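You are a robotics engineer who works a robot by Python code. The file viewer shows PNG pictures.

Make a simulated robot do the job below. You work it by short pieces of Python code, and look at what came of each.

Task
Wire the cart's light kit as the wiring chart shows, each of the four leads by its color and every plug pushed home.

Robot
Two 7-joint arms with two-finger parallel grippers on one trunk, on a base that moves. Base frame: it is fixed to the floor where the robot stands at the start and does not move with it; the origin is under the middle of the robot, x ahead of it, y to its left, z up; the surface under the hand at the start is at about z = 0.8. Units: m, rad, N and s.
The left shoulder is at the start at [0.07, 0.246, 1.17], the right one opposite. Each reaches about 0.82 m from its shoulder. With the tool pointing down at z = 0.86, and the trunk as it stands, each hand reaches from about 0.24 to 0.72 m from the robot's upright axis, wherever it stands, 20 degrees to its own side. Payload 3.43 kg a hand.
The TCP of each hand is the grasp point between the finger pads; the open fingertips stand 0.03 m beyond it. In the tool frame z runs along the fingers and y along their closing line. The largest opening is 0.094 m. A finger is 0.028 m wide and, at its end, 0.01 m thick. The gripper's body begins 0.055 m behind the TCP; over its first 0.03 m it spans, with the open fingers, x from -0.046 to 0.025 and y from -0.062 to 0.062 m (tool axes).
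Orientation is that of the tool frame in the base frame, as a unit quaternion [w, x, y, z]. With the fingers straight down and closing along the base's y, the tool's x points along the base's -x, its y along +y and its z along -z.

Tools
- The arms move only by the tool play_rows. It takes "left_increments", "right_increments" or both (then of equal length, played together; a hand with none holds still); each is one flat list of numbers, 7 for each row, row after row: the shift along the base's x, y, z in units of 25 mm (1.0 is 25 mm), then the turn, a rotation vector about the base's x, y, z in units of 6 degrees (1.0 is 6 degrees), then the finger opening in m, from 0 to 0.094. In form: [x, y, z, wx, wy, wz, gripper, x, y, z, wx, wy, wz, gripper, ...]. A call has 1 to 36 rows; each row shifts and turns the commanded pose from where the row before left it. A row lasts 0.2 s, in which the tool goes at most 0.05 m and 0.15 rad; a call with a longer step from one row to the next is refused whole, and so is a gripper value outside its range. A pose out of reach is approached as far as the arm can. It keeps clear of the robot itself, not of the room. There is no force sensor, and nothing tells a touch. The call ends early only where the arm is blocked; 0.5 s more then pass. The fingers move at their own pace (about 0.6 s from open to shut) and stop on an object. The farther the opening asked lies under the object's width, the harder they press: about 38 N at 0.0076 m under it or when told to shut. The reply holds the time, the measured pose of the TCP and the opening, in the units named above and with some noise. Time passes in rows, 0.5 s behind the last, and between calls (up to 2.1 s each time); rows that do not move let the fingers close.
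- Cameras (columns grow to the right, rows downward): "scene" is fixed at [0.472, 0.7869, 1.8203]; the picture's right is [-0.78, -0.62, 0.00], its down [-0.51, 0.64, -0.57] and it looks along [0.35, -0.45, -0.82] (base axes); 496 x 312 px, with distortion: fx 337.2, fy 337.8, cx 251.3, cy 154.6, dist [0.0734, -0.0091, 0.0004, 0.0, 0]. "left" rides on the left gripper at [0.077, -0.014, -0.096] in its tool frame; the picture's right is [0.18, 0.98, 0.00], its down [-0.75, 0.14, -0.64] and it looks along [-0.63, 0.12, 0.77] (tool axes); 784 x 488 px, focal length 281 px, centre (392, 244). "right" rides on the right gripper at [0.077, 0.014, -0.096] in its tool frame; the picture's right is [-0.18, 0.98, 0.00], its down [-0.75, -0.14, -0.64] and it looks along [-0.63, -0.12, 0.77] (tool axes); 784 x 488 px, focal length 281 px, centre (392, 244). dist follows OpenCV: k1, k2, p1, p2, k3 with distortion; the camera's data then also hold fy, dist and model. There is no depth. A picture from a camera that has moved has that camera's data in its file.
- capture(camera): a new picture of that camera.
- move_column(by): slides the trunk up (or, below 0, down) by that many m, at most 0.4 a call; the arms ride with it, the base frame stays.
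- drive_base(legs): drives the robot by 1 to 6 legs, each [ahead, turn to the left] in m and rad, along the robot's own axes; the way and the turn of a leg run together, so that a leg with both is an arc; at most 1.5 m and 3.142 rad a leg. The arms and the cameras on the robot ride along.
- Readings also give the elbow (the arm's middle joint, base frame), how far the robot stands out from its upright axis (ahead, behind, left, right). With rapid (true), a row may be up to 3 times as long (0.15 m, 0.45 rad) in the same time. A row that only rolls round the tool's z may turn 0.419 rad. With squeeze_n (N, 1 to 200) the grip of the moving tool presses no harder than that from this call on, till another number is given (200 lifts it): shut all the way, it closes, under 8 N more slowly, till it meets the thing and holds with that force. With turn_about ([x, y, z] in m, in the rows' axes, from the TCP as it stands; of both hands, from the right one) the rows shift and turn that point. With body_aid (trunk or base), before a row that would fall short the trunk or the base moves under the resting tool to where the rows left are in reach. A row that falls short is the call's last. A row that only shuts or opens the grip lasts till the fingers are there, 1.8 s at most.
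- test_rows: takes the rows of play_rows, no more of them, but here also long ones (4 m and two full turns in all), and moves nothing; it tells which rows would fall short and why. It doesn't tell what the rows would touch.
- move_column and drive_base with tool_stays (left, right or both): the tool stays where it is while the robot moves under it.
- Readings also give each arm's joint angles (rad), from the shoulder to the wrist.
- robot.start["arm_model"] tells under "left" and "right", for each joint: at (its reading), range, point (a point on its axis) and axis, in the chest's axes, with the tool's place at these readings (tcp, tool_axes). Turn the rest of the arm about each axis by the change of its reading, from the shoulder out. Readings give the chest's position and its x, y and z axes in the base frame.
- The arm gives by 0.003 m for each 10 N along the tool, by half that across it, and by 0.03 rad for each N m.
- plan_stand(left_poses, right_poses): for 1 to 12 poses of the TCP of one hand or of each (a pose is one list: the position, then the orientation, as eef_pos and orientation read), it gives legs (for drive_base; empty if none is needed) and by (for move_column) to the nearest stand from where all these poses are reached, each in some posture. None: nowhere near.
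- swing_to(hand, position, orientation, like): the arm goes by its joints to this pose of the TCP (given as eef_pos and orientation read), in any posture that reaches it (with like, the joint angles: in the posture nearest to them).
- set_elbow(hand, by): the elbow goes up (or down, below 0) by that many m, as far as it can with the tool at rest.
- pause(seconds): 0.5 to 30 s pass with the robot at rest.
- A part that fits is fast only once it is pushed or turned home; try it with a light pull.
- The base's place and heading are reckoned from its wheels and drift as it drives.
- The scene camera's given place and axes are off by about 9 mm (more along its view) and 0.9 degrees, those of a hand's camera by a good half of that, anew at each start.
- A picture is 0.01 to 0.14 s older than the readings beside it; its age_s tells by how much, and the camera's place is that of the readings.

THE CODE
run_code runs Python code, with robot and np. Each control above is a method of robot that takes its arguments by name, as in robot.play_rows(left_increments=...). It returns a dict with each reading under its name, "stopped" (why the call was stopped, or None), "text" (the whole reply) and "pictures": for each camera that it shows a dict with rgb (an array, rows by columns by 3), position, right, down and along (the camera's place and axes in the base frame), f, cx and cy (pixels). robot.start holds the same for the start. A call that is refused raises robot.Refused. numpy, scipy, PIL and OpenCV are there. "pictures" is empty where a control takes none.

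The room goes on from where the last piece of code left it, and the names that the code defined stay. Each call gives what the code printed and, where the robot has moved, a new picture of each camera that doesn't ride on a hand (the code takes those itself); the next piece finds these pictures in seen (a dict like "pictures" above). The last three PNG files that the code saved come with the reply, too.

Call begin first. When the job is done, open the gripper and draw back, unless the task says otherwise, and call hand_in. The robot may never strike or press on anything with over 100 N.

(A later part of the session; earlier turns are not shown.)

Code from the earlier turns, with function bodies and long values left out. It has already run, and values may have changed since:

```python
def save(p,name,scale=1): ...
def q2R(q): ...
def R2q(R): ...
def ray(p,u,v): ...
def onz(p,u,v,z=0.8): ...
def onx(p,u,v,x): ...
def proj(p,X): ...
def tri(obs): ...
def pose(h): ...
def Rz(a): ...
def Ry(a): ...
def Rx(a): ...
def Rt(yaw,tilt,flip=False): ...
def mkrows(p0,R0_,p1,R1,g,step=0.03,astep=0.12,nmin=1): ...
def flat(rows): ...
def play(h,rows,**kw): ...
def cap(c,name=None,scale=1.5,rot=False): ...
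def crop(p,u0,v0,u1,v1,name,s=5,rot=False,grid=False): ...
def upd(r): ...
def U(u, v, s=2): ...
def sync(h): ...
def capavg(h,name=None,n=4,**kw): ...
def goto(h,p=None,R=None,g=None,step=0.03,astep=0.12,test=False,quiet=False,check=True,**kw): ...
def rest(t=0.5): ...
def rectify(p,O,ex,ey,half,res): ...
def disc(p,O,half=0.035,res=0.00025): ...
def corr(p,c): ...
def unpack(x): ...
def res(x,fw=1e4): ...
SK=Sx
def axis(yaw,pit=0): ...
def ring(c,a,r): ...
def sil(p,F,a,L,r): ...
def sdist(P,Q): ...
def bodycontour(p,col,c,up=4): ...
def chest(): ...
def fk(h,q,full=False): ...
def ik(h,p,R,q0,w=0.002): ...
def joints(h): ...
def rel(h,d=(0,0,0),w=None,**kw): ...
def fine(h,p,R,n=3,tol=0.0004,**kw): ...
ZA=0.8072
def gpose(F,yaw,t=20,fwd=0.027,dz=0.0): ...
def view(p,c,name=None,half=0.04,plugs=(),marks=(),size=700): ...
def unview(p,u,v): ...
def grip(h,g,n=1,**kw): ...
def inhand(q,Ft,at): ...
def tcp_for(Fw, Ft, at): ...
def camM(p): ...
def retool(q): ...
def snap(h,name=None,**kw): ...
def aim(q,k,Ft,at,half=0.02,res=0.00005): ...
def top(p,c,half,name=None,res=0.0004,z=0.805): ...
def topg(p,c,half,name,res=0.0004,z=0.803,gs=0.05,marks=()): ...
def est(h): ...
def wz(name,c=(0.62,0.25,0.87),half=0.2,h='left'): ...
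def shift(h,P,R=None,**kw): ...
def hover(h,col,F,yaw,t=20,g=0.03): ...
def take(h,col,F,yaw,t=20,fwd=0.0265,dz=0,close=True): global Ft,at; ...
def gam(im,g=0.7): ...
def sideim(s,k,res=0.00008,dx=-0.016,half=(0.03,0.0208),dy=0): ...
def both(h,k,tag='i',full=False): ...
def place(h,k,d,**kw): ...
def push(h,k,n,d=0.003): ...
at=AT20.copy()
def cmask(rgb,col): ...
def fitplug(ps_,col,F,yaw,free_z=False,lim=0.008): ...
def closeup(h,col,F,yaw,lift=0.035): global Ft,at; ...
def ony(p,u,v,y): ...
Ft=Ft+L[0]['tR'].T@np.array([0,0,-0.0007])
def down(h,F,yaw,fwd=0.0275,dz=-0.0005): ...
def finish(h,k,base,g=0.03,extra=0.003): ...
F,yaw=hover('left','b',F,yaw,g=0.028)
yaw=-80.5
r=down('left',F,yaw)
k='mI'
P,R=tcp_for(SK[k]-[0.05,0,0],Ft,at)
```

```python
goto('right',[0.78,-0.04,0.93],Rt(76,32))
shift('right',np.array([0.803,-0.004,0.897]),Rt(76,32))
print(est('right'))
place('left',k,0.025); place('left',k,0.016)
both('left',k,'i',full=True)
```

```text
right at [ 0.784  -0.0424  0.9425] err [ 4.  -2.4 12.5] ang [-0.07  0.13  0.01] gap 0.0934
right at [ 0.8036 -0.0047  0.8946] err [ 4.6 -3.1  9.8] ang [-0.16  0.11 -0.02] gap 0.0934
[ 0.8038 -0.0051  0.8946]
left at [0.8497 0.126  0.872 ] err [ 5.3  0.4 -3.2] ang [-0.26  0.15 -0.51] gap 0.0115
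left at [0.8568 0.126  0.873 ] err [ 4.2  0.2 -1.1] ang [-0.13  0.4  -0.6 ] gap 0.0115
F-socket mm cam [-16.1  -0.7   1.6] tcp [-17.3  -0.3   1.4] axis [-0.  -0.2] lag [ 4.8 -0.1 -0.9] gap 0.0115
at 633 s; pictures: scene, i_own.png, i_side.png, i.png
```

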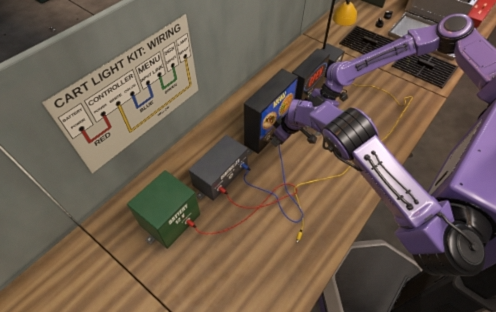

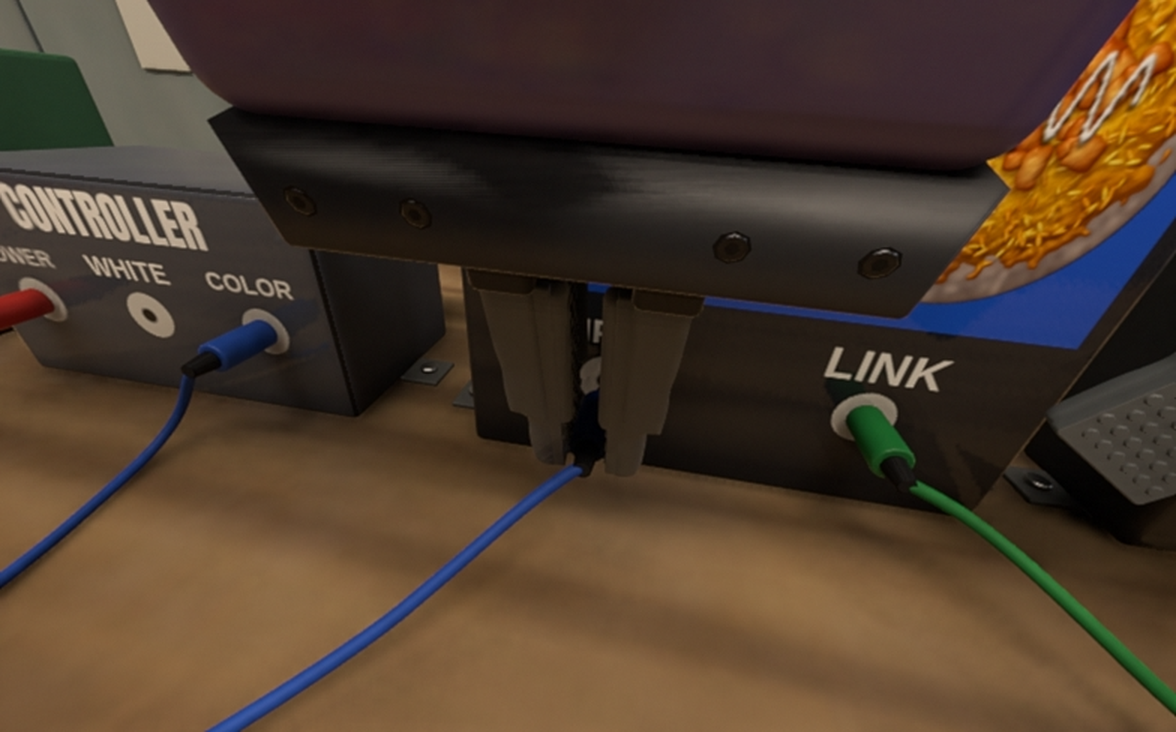

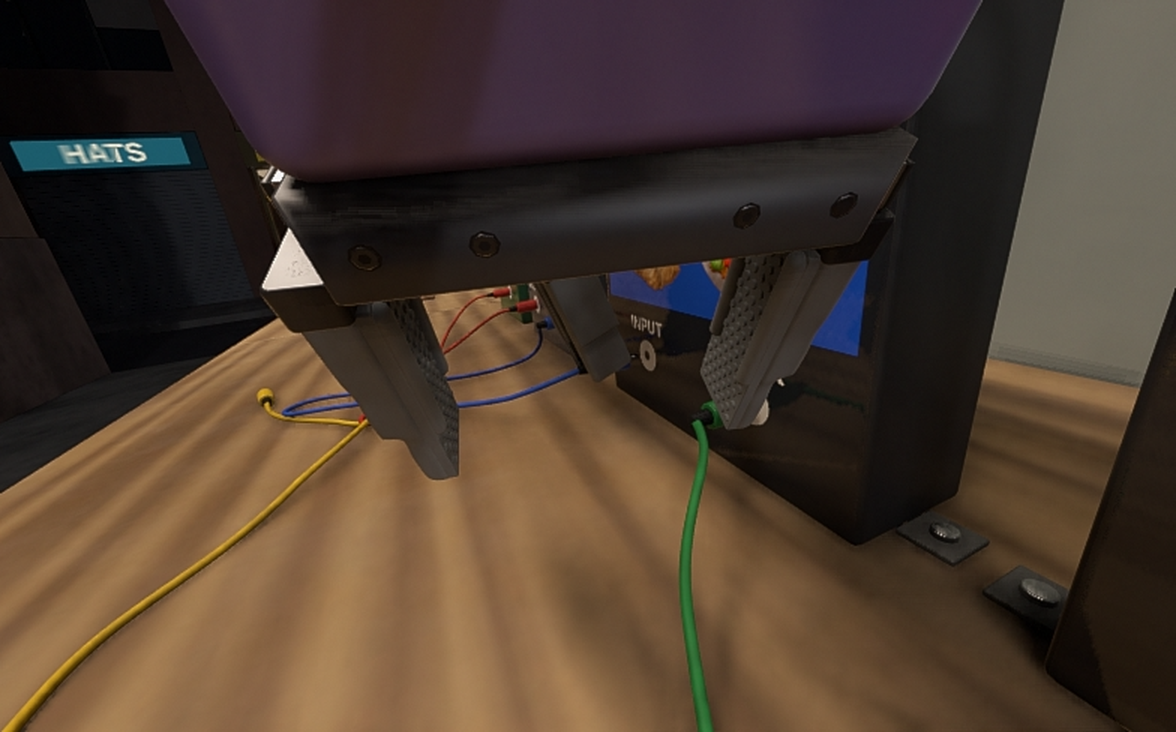

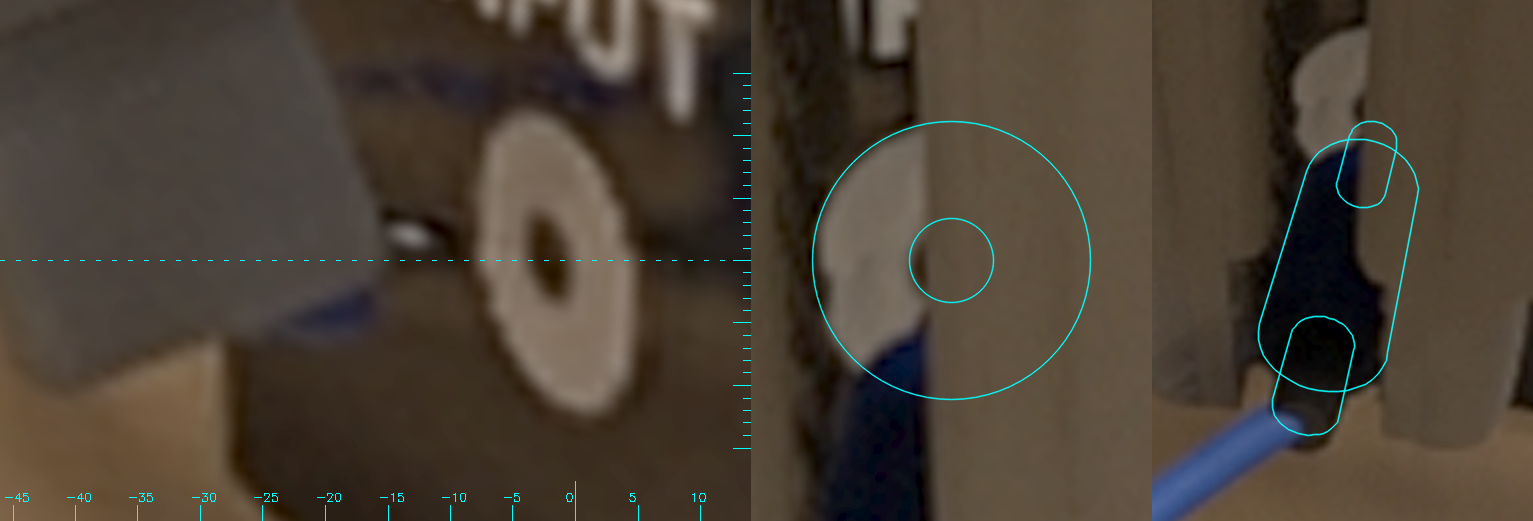

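```python
rel('left',[0.005,-0.0002,-0.0013])
both('left',k,'i')
```

```text
left at [0.8606 0.1269 0.8695] err [ 3.   1.3 -3.3] ang [-0.03  0.4  -0.47] gap 0.0115
F-socket mm cam [-13.    0.8  -0.3] tcp [-13.5   0.7  -2.1] axis [ 0.1 -0.1] lag [ 3.3  1.3 -2.4] gap 0.0115
at 634 s; pictures: scene, i.png
```

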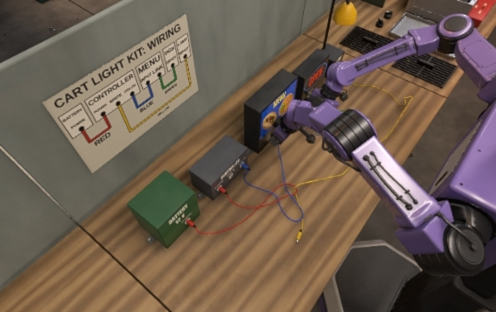

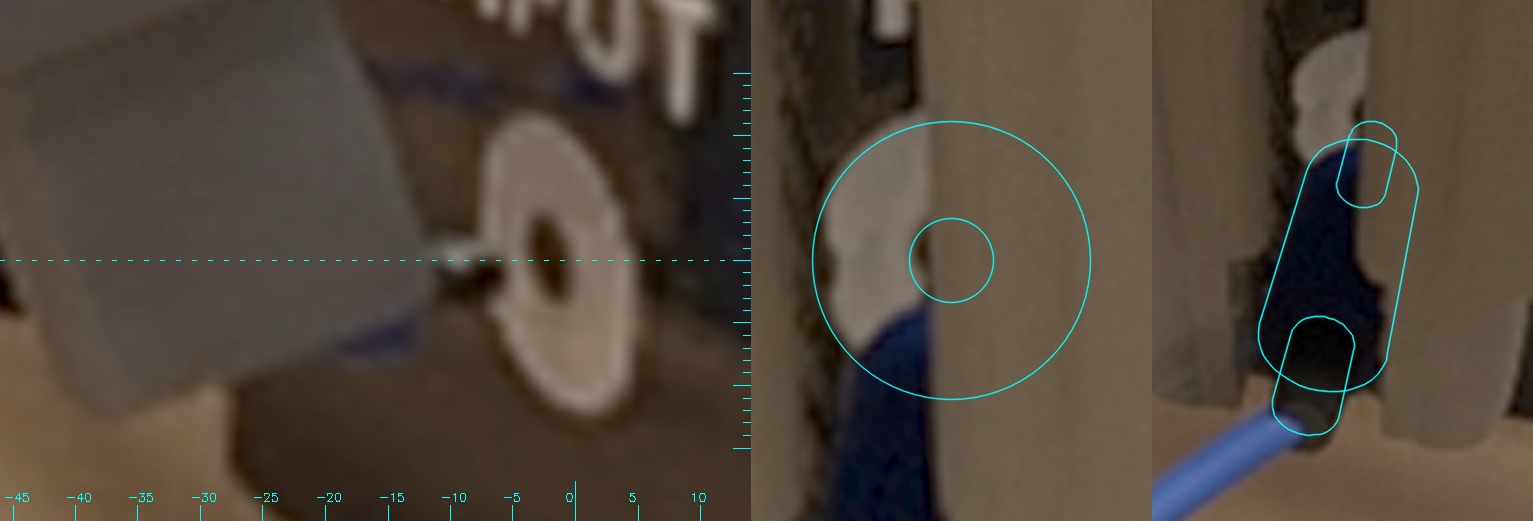

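```python
rel('left',[0.003,-0.0007,0.0004])
both('left',k,'i1')
rel('left',[0.004,0,0])
both('left',k,'i2')
```

```text
left at [0.8633 0.1253 0.871 ] err [ 2.7  0.4 -2.2] ang [-0.13  0.4  -0.6 ] gap 0.0115
F-socket mm cam [-11.6   0.3   0.3] tcp [-10.8  -1.   -0.6] axis [ 0.  -0.2] lag [ 2.3  1.  -1.7] gap 0.0115
left at [0.8679 0.127  0.8719] err [ 3.3  2.1 -1.3] ang [-0.03  0.42 -0.47] gap 0.0115
F-socket mm cam [-7.2  0.9 -0.4] tcp [-6.2  0.8  0.2] axis [-0.  -0.4] lag [ 2.9  2.1 -1.5] gap 0.0115
at 636 s; pictures: scene, i1.png, i2.png
```

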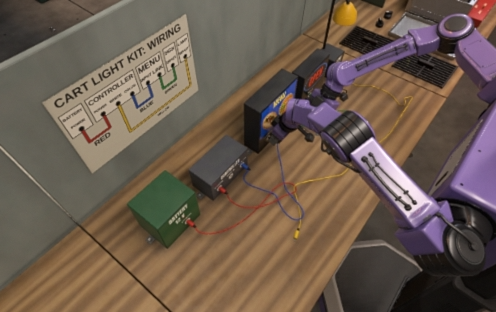

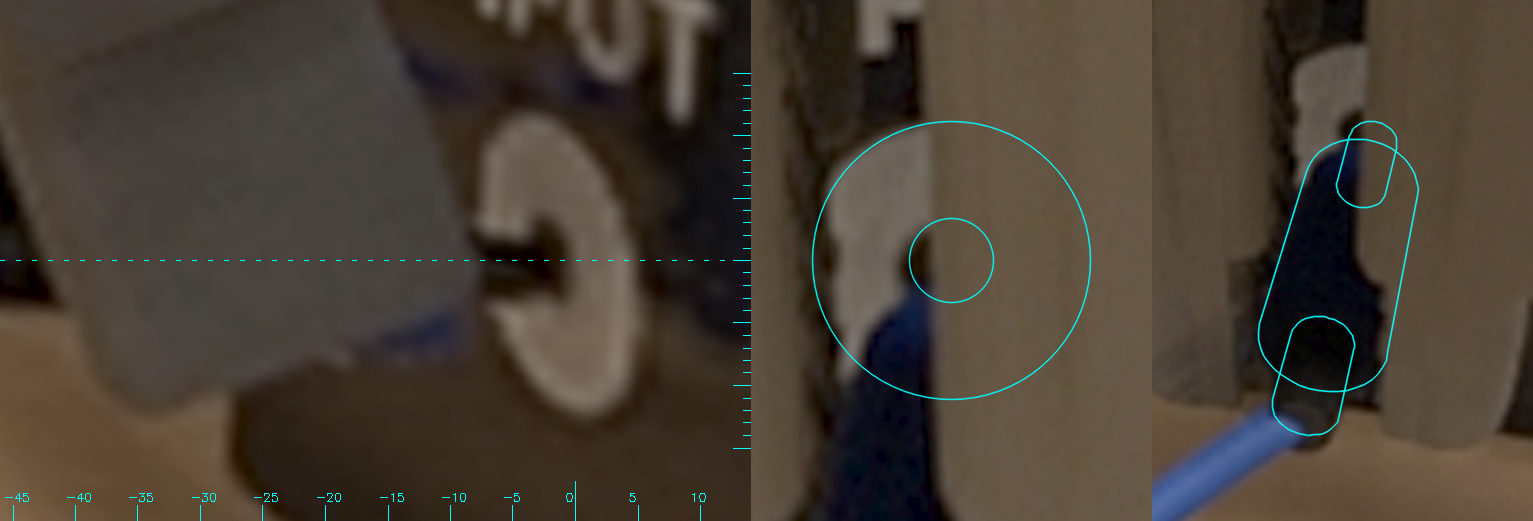

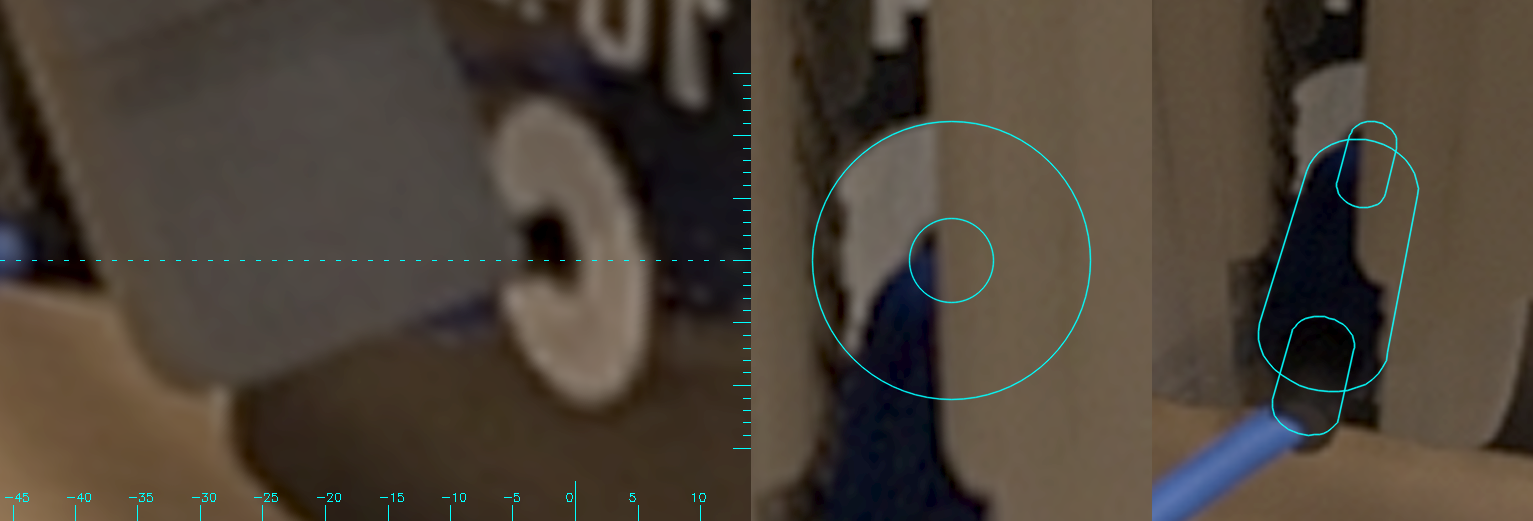

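```python
rel('left',[0.003,0,0])
push('left',k,3)
```

```text
left at [0.8685 0.1266 0.8722] err [ 0.9  1.7 -1. ] ang [-0.03  0.64 -0.47] gap 0.0115
F-socket mm cam [-4.   0.5 -0.9] tcp [-4.7  0.7 -0.1] axis [ 0.3 -0.3] lag [-0.8  1.7 -2. ] gap 0.0115
F-socket mm cam [ 0.9  0.7 -0.9] tcp [-0.   0.2  0.2] axis [ 0.3 -0.2] lag [ 1.   1.6 -1.9] gap 0.0115
F-socket mm cam [1.9 0.2 0.2] tcp [1.3 0.2 0. ] axis [ 0.2 -0.7] lag [-0.7  1.3 -1.2] gap 0.0115
at 640 s; pictures: scene, i1.png, i2.png, i3.png
```

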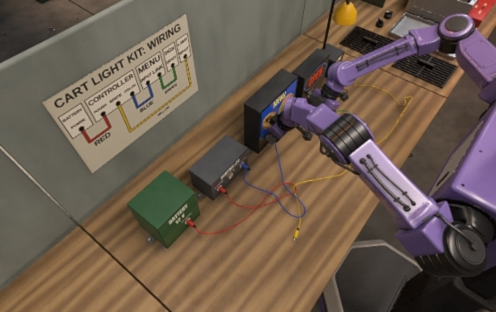

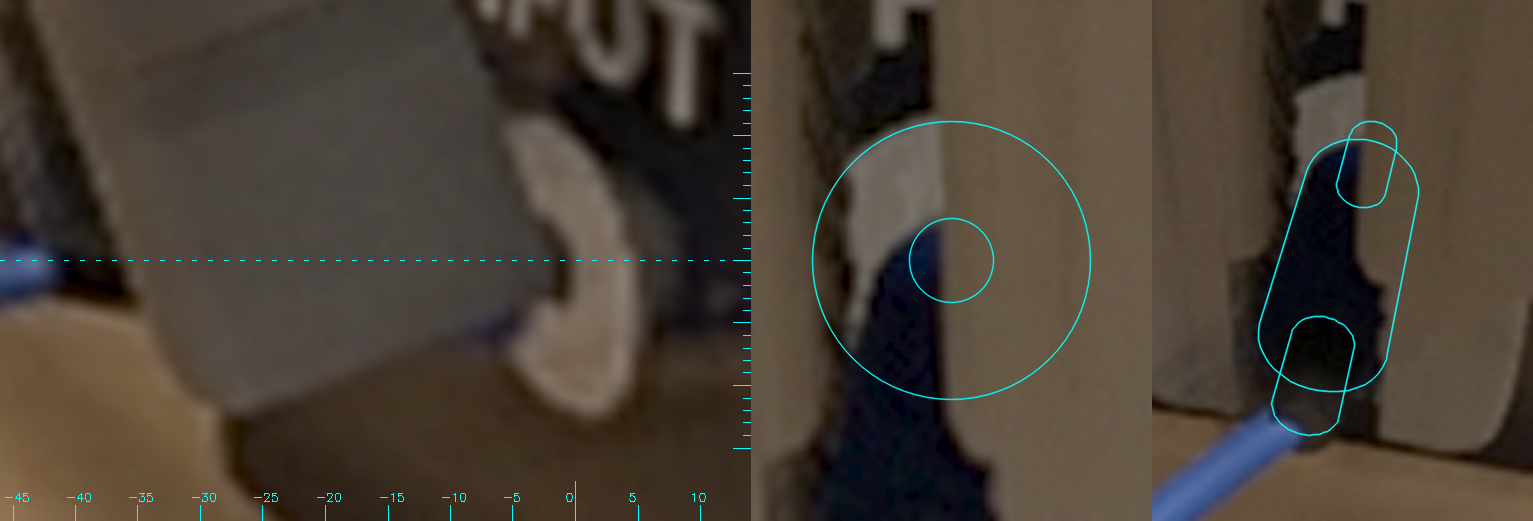

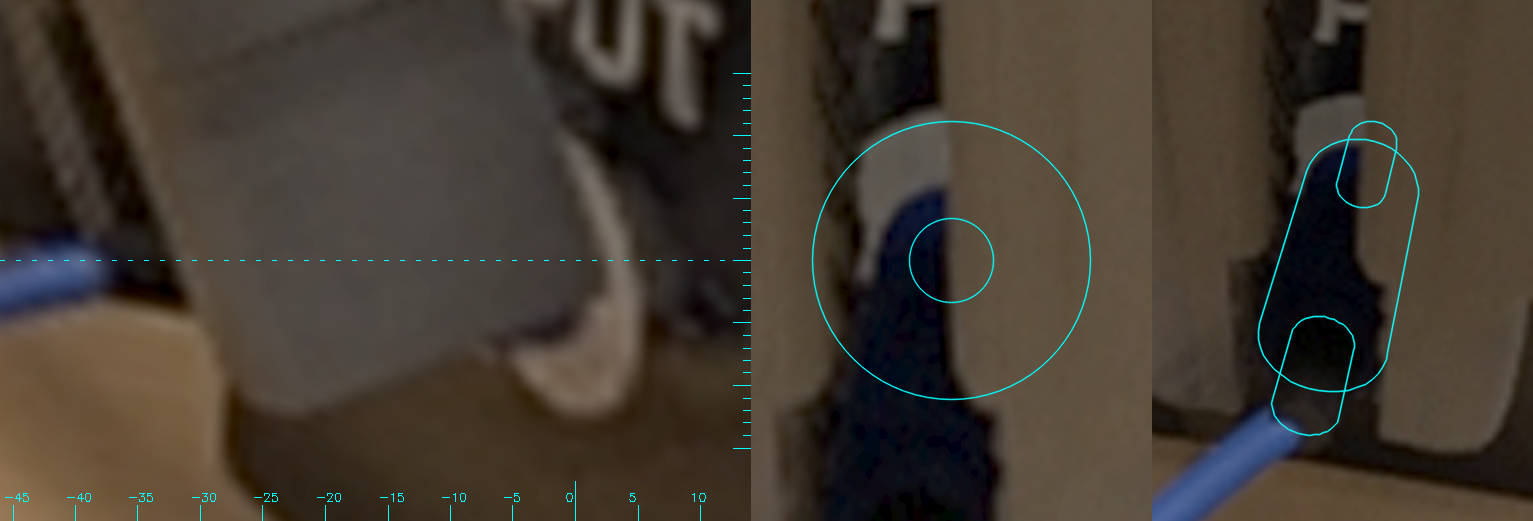

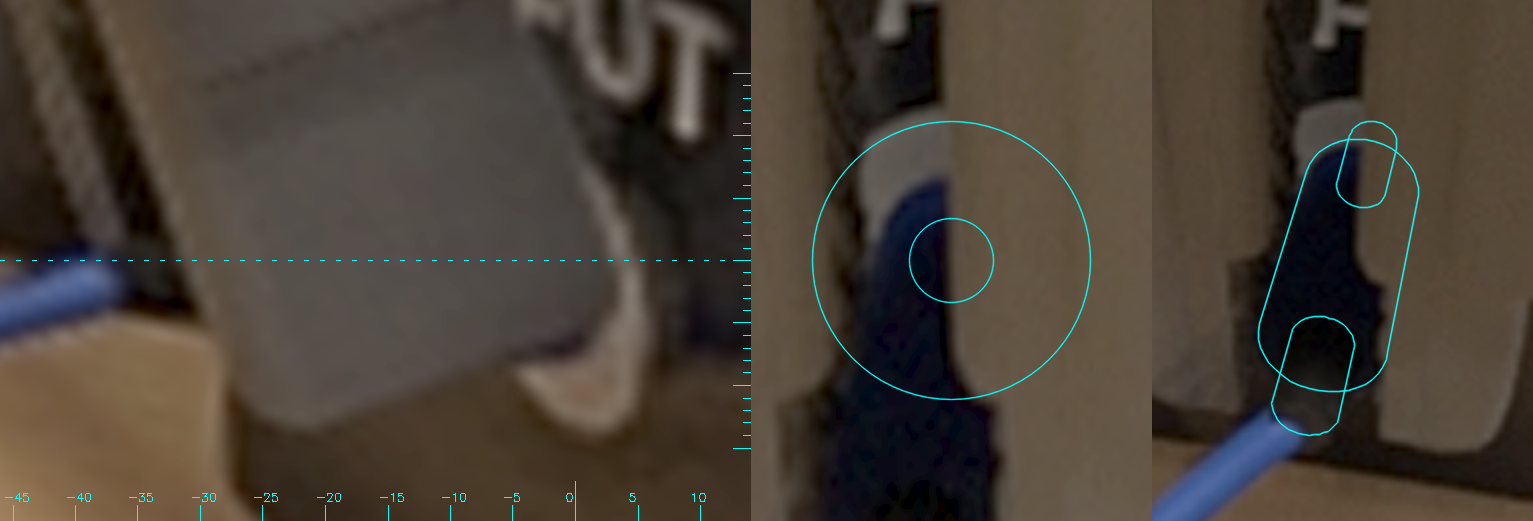

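```python
push('left',k,1)
finish('left',k,0.003,extra=0.002)
```

```text
F-socket mm cam [0.7 0.1 0.3] tcp [ 1.2  0.3 -0.1] axis [ 0.2 -1. ] lag [-4.1  1.2 -1.1] gap 0.0115
F-socket mm cam [ 1.7 -0.2  0.5] tcp [ 1.4  0.1 -0.3] axis [ 0.2 -1.2] lag [-5.4  1.  -0.9] gap 0.0116
F-socket mm cam [ 0.3  1.1 -1.1] tcp [ 1.3  0.2 -0.3] axis [ 0.2 -0.3] lag [ 3.8  1.6 -2.2] gap 0.0115
left gap 0.0293 [0.8783 0.1257 0.8712]
at 649 s; pictures: scene, i1.png, i2.png, i3.png
```

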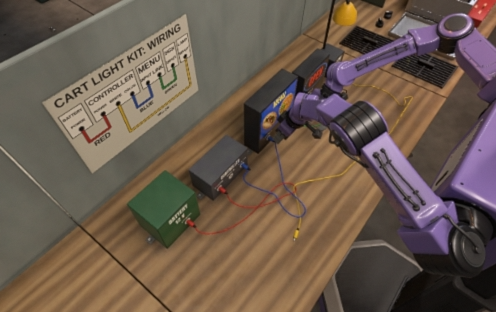

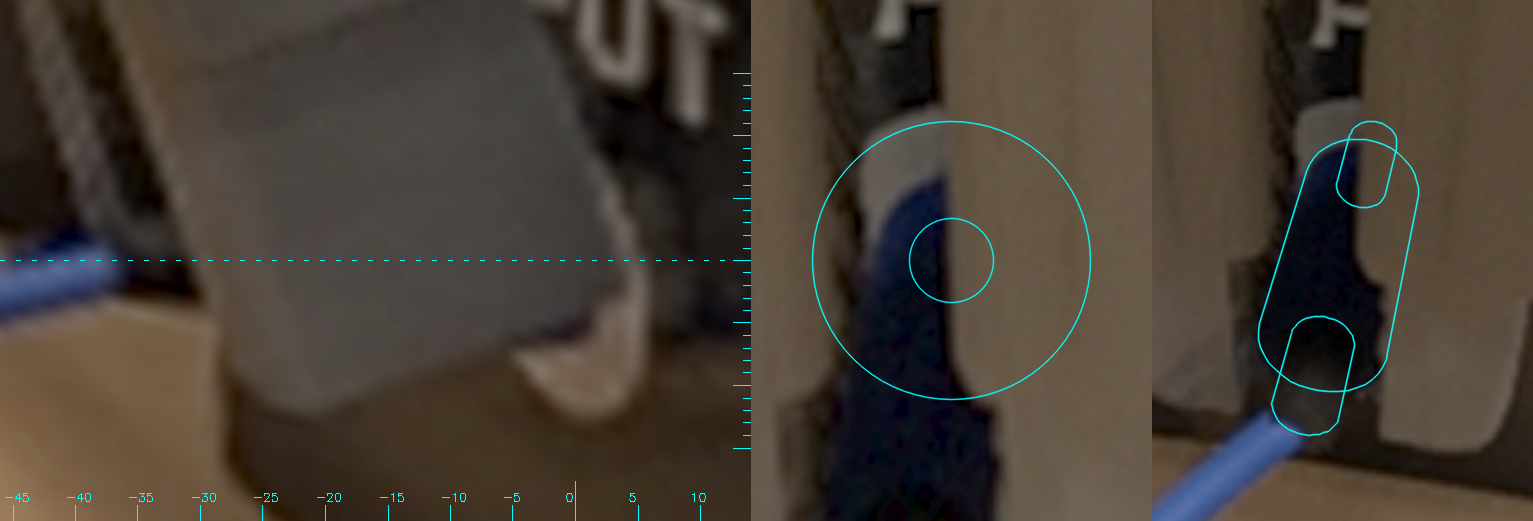

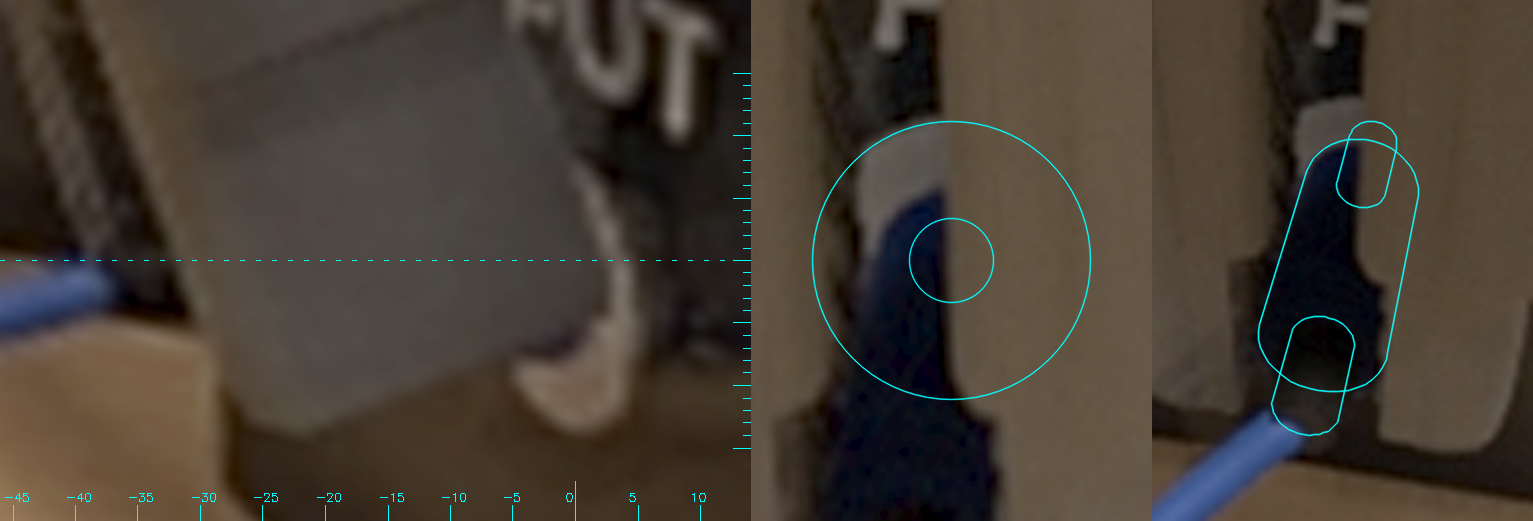

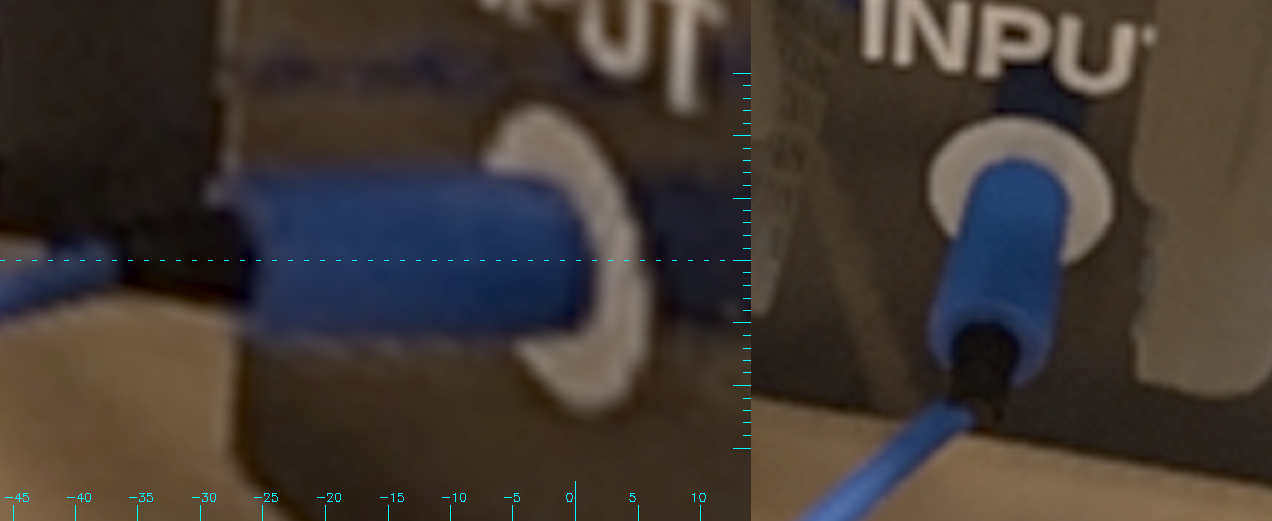

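```python
goto('right',[0.76,-0.08,0.98],Rt(70,28))
goto('right',[0.70,-0.14,1.0],Rt(60,25))
goto('left',[0.78,0.15,0.96],Rt(0,20))
goto('left',[0.58,0.32,1.0],Rt(0,0))
p=snap('left','l')
topg(p,(0.68,0.28),(0.30,0.22),'t',res=0.0005)
cap('scene','sc',scale=3)
print(joints('left'))
```

```text
right at [ 0.759  -0.0817  0.9902] err [-1.  -1.7 10.2] ang [0.1  0.03 0.28] gap 0.0934
right at [ 0.7022 -0.1434  1.0128] err [ 2.2 -3.4 12.8] ang [ 0.17 -0.12  0.01] gap 0.0934
left at [0.7865 0.1479 0.9581] err [ 6.5 -2.1 -1.9] ang [ 0.04  0.08 -0.23] gap 0.0296
left at [0.5815 0.322  0.997 ] err [ 1.5  2.  -3. ] ang [-0.46 -0.23 -0.46] gap 0.0296
[ 2.941  0.585  0.227  2.477 -0.656 -0.937  1.101]
at 655 s; pictures: scene, l.png, t.png, sc.png
```

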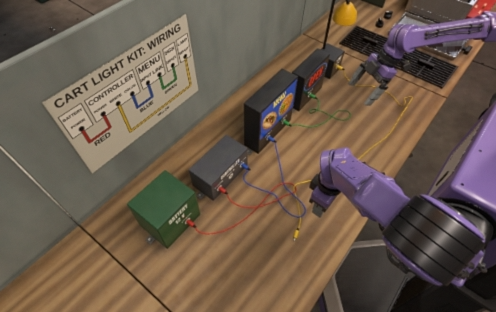

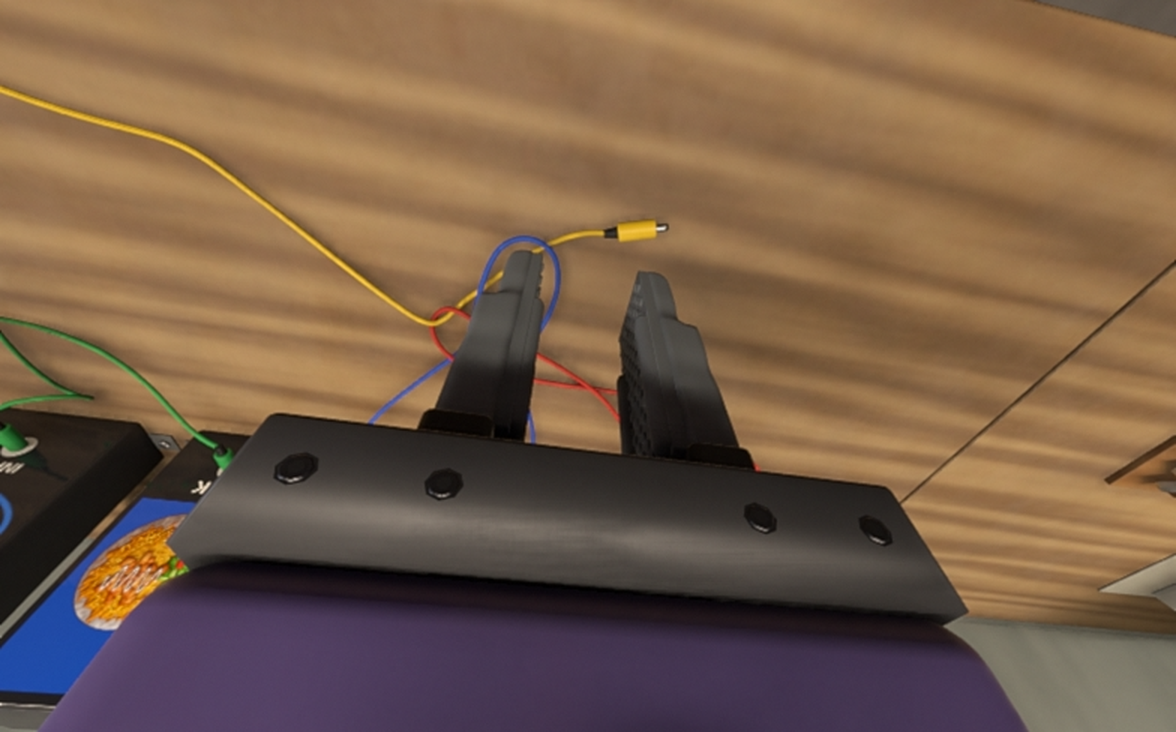

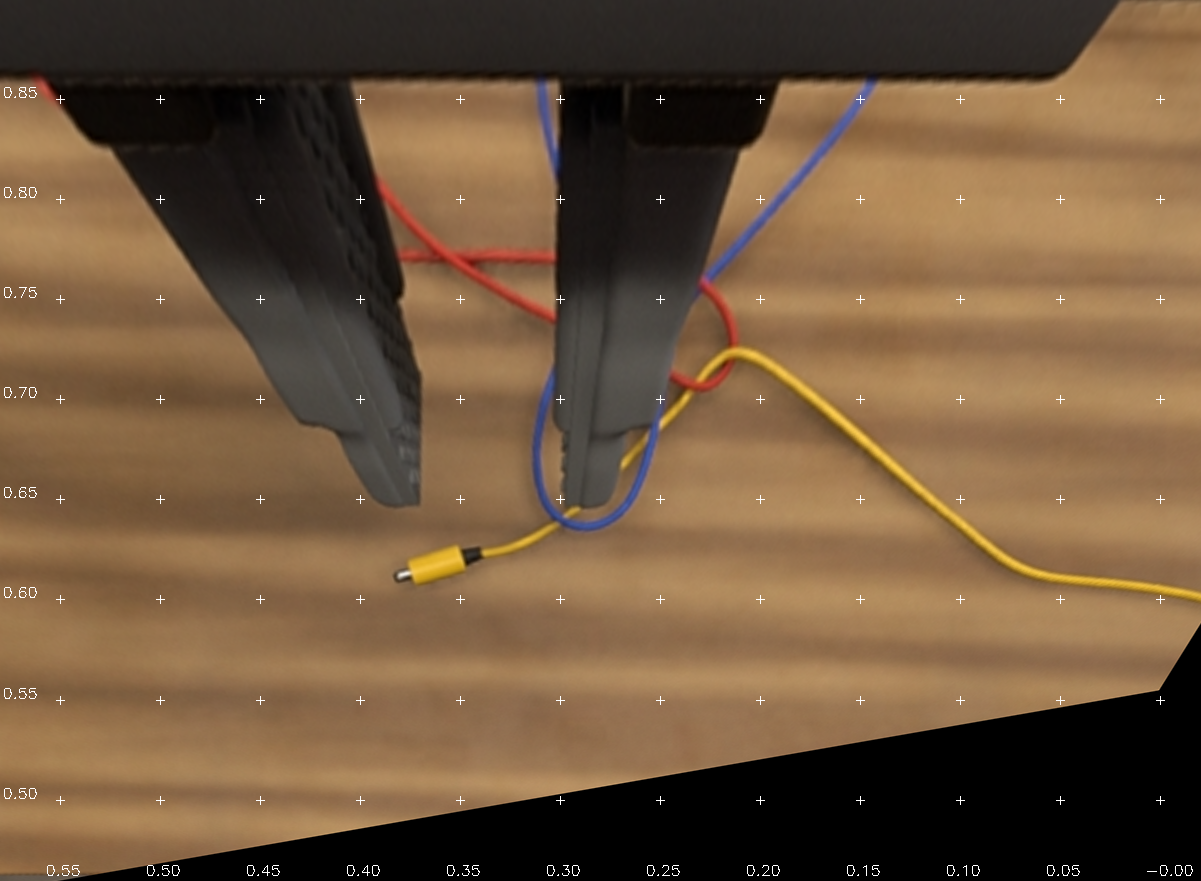

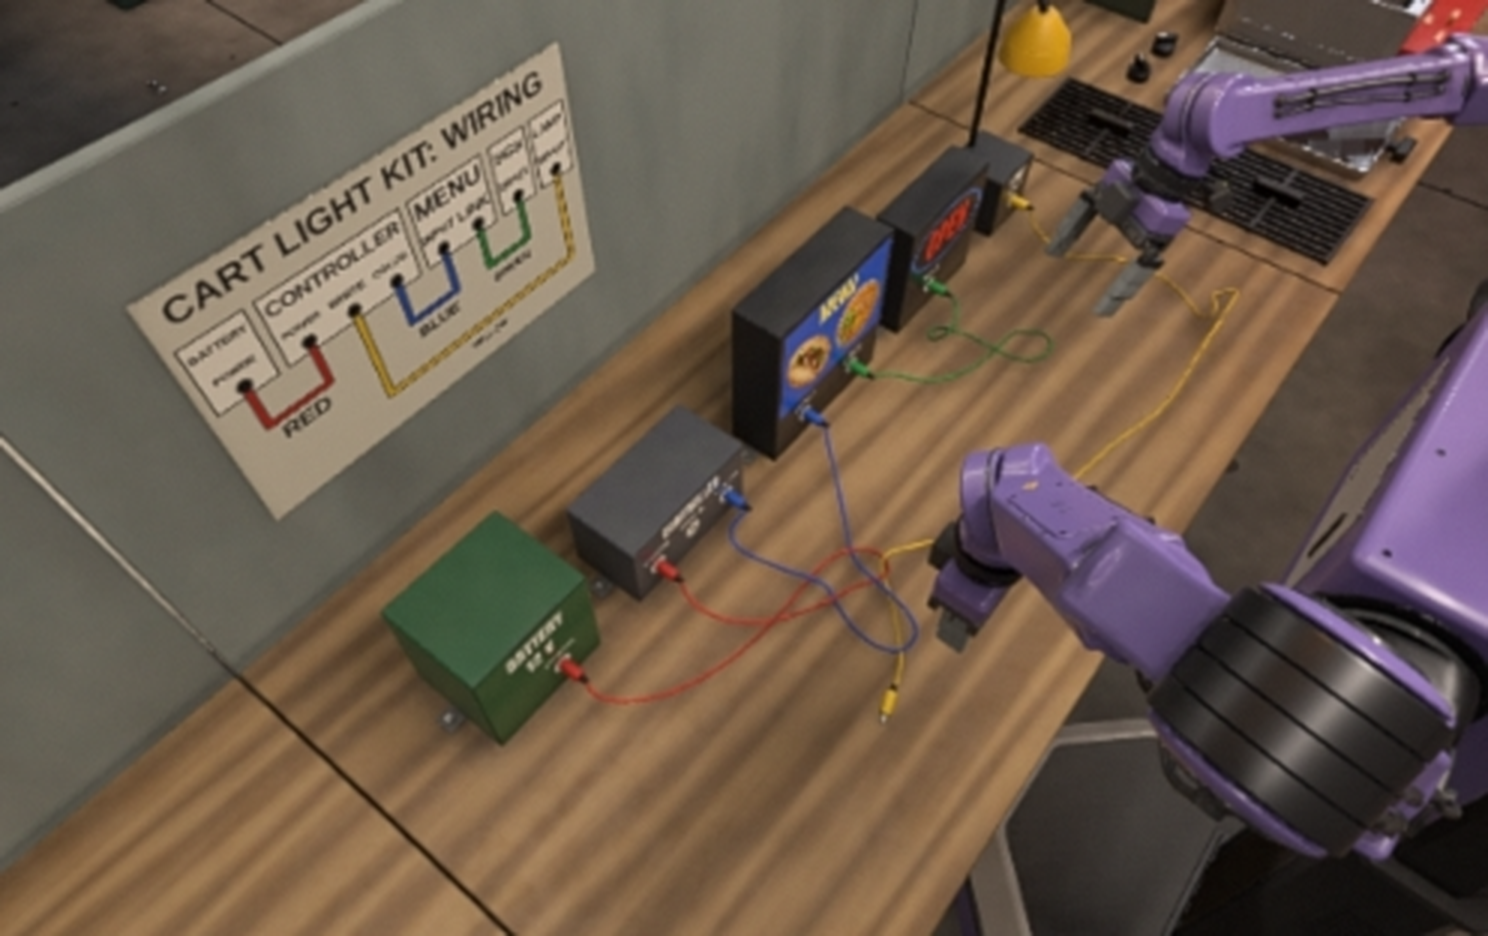

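```python
F,yaw=fitplug([p],'y',np.array([0.613,0.374]),105)[:2]
print(F,yaw)
import dis
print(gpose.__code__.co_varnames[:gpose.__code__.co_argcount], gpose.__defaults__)
r=gpose(F,yaw); print(r)
try:
    print(goto('left',r[0]+[0,0,0.07],r[1],test=True))
except Exception as e: print('E',e)
for j in robot.start['arm_model']['left']['joints'] if 'joints' in robot.start['arm_model']['left'] else []: print(j['range'])
```

```text
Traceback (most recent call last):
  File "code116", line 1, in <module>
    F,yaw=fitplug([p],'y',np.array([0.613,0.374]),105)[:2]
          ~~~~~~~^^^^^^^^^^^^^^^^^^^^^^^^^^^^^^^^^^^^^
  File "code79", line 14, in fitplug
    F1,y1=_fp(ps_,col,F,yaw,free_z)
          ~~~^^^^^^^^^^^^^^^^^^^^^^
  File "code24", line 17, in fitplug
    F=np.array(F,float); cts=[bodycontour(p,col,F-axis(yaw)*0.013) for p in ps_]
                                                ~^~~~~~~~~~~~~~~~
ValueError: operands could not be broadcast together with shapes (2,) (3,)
at 655 s; pictures: none, as the robot has not moved
```

```python
F,yaw=fitplug([p],'y',np.array([0.613,0.374,ZA]),105)[:2]
print(F,yaw)
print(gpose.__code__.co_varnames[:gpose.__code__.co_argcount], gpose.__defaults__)
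r=gpose(F,yaw); print(r)
try:
    print(goto('left',r[0]+[0,0,0.07],r[1],test=True))
except Exception as e: print('E',e)
print(robot.start['arm_model']['left'])
```

```text
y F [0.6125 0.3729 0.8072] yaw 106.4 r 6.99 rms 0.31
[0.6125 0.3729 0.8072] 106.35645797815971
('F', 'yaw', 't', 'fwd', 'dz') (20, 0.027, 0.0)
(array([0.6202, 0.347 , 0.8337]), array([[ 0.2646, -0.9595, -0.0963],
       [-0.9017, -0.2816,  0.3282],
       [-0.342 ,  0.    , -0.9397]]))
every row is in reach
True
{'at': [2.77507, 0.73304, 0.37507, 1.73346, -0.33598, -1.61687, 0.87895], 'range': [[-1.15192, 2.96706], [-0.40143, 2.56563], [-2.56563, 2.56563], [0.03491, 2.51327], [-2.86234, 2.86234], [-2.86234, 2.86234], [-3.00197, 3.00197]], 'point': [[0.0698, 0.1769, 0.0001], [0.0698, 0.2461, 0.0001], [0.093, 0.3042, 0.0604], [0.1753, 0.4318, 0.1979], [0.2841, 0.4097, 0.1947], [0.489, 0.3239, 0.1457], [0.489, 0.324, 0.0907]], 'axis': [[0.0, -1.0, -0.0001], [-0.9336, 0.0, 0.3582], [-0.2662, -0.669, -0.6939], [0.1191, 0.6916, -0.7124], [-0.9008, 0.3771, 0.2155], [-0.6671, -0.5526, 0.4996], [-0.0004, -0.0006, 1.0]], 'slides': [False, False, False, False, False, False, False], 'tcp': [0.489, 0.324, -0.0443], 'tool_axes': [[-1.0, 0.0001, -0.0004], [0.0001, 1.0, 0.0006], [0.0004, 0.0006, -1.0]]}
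at 655 s; pictures: scene
```

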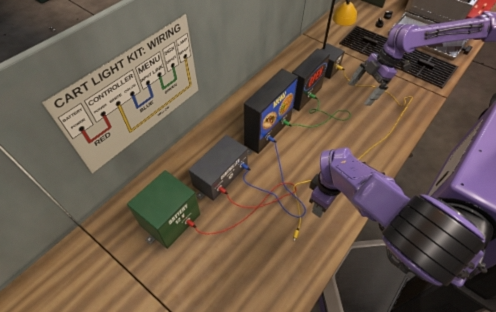

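```python
P,R=gpose(F,yaw)
goto('left',P+[0,0,0.10],R,g=0.028)
shift('left',P+[0,0,0.06],R)
p1=snap('left','h1')
F1,y1=fitplug([p1],'y',F,yaw)[:2]
print(F1,y1,joints('left'))
```

```text
left at [0.6262 0.3488 0.9322] err [ 6.   1.8 -1.5] ang [ 0.09 -0.15 -0.45] gap 0.0276
left at [0.6201 0.3459 0.8945] err [ 6.6  0.2 -0.5] ang [-0.13  0.13 -0.33] gap 0.0276
y F [0.6099 0.3723 0.8072] yaw 107.3 r 6.55 rms 0.99
[0.6099 0.3723 0.8072] 107.31267679180664 [ 2.527 -0.284  0.093  2.194 -0.112 -0.567  2.47 ]
at 660 s; pictures: scene, h1.png
```

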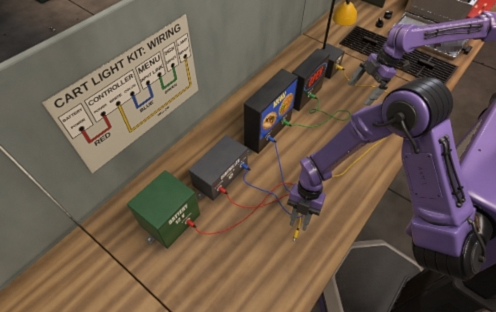

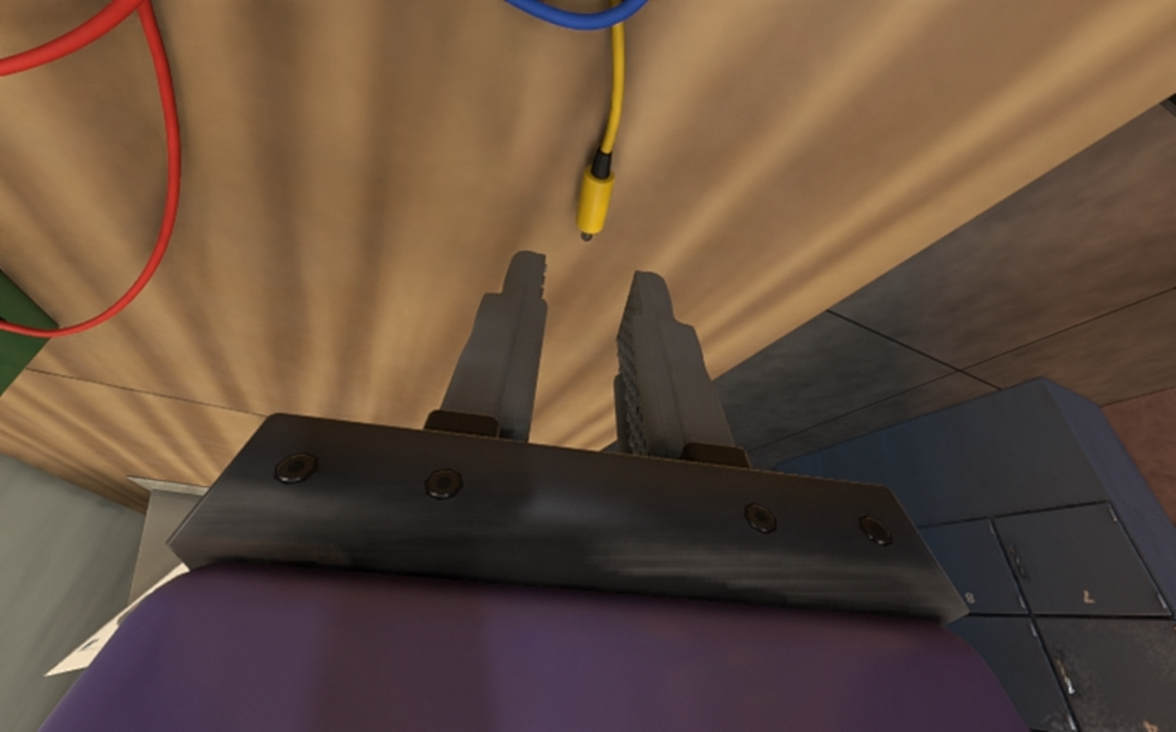

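```python
F,yaw=F1,y1
P,R=gpose(F,yaw)
shift('left',P+[0,0,0.028],R)
p2=snap('left','h2')
F2,y2=fitplug([p2],'y',F,yaw)[:2]
F3,y3=fitplug([p1,p2],'y',F,yaw)[:2]
print(joints('left'))
```

```text
left at [0.6163 0.3482 0.8605] err [ 4.6  2.1 -2.7] ang [ 0.07  0.13 -0.13] gap 0.0276
y F [0.6115 0.3732 0.8072] yaw 106.4 r 6.49 rms 1.21
y F [0.6102 0.3742 0.8072] yaw 106.4 r 6.06 rms 1.44
[ 2.412 -0.295  0.08   2.168 -0.215 -0.483  2.567]
at 661 s; pictures: scene, h2.png
```

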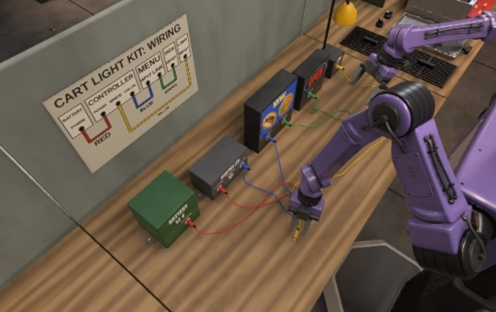

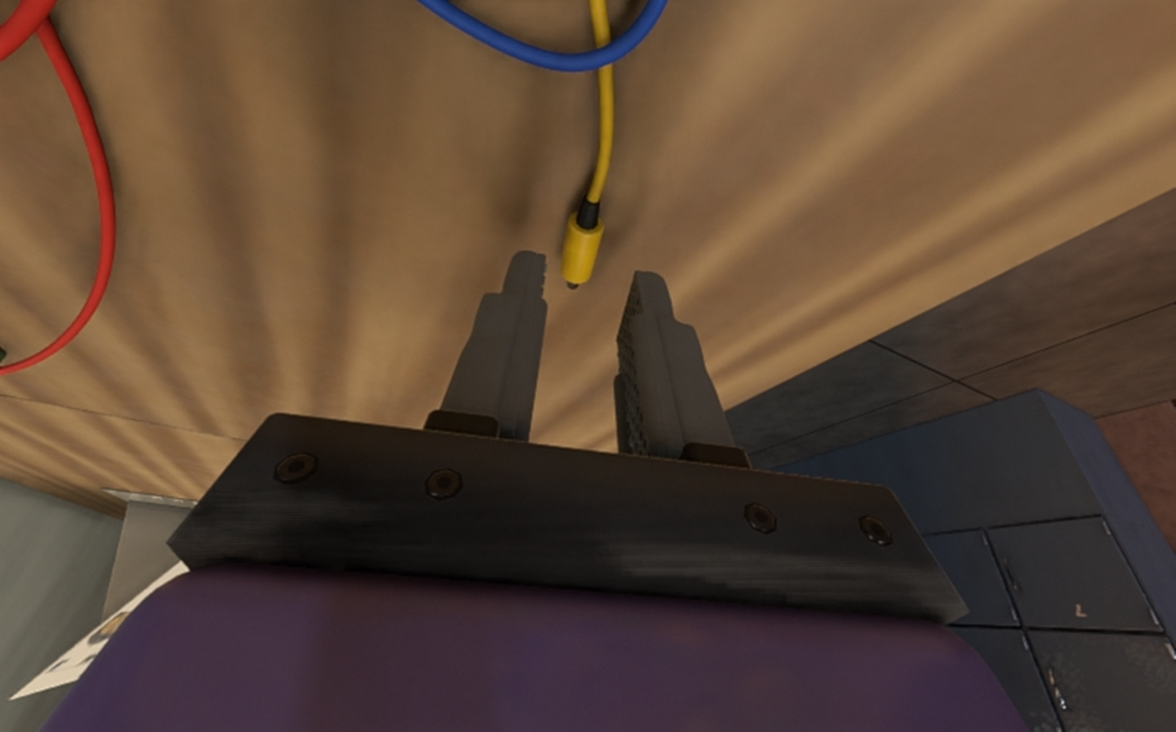

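```python
F=(F2+F3)/2; yaw=106.5
down('left',F,yaw)
p=snap('left','l')
_=fitplug([p],'y',F,yaw)
```

```text
grasp err [ 0.6  0.9 -0. ]
y F [0.6098 0.3724 0.8072] yaw 106.4 r 6.45 rms 1.38
at 664 s; pictures: scene, l.png
```

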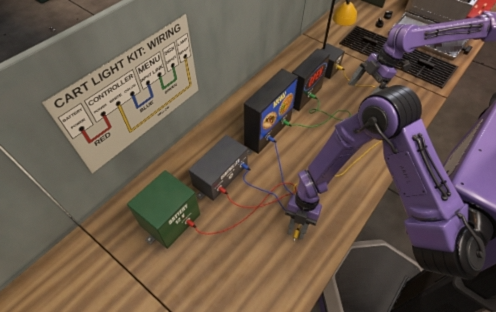

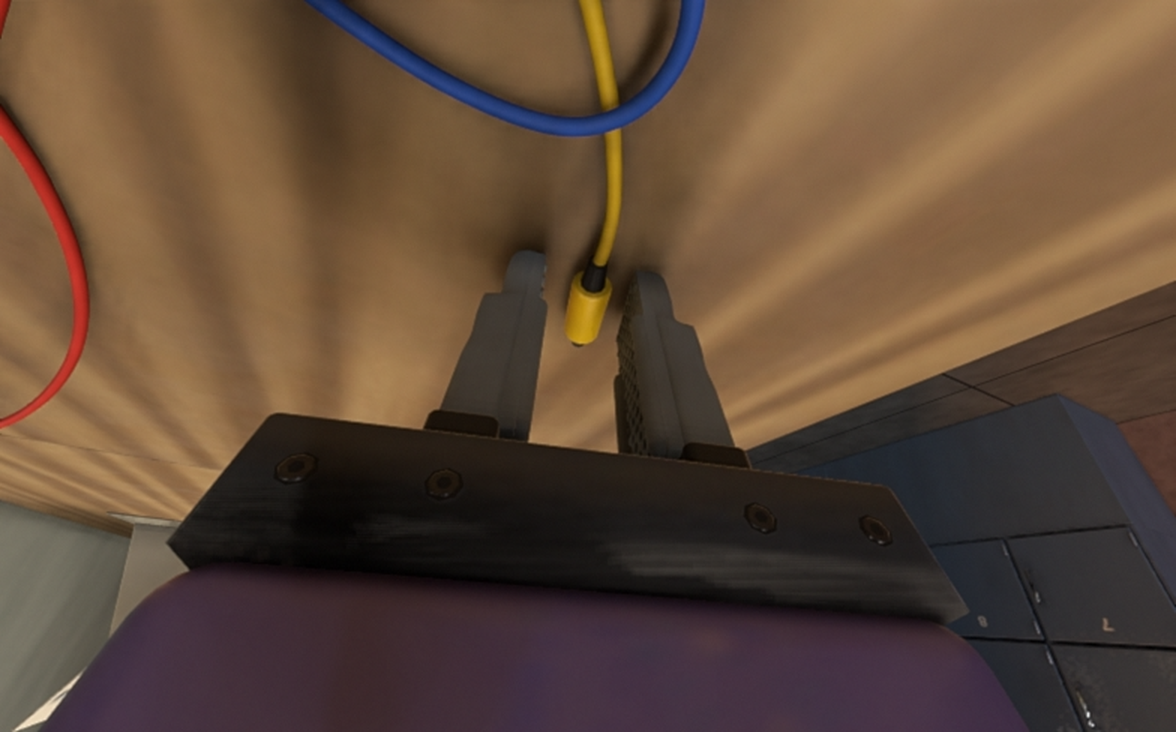

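```python
closeup('left','y',F,yaw,lift=0.015)
print(Ft,at)
```

```text
y F [0.6098 0.3723 0.8072] yaw 106.6 r 6.5 rms 1.29
in tool [-0.0166  0.0017  0.0334] [-0.9415  0.0057  0.3368] fwd 0.0268851213854815
left gap 0.0166 [0.6203 0.3491 0.8348]
left gap 0.0114 [0.618  0.3486 0.8326]
left at [0.6185 0.3483 0.847 ] err [ 5.7  1.1 -1.5] ang [-0.18 -0.   -0.3 ] gap 0.0114
[-0.0166  0.      0.0334] [-0.9416  0.      0.3369]
at 667 s; pictures: scene, lift.png, v.png
```

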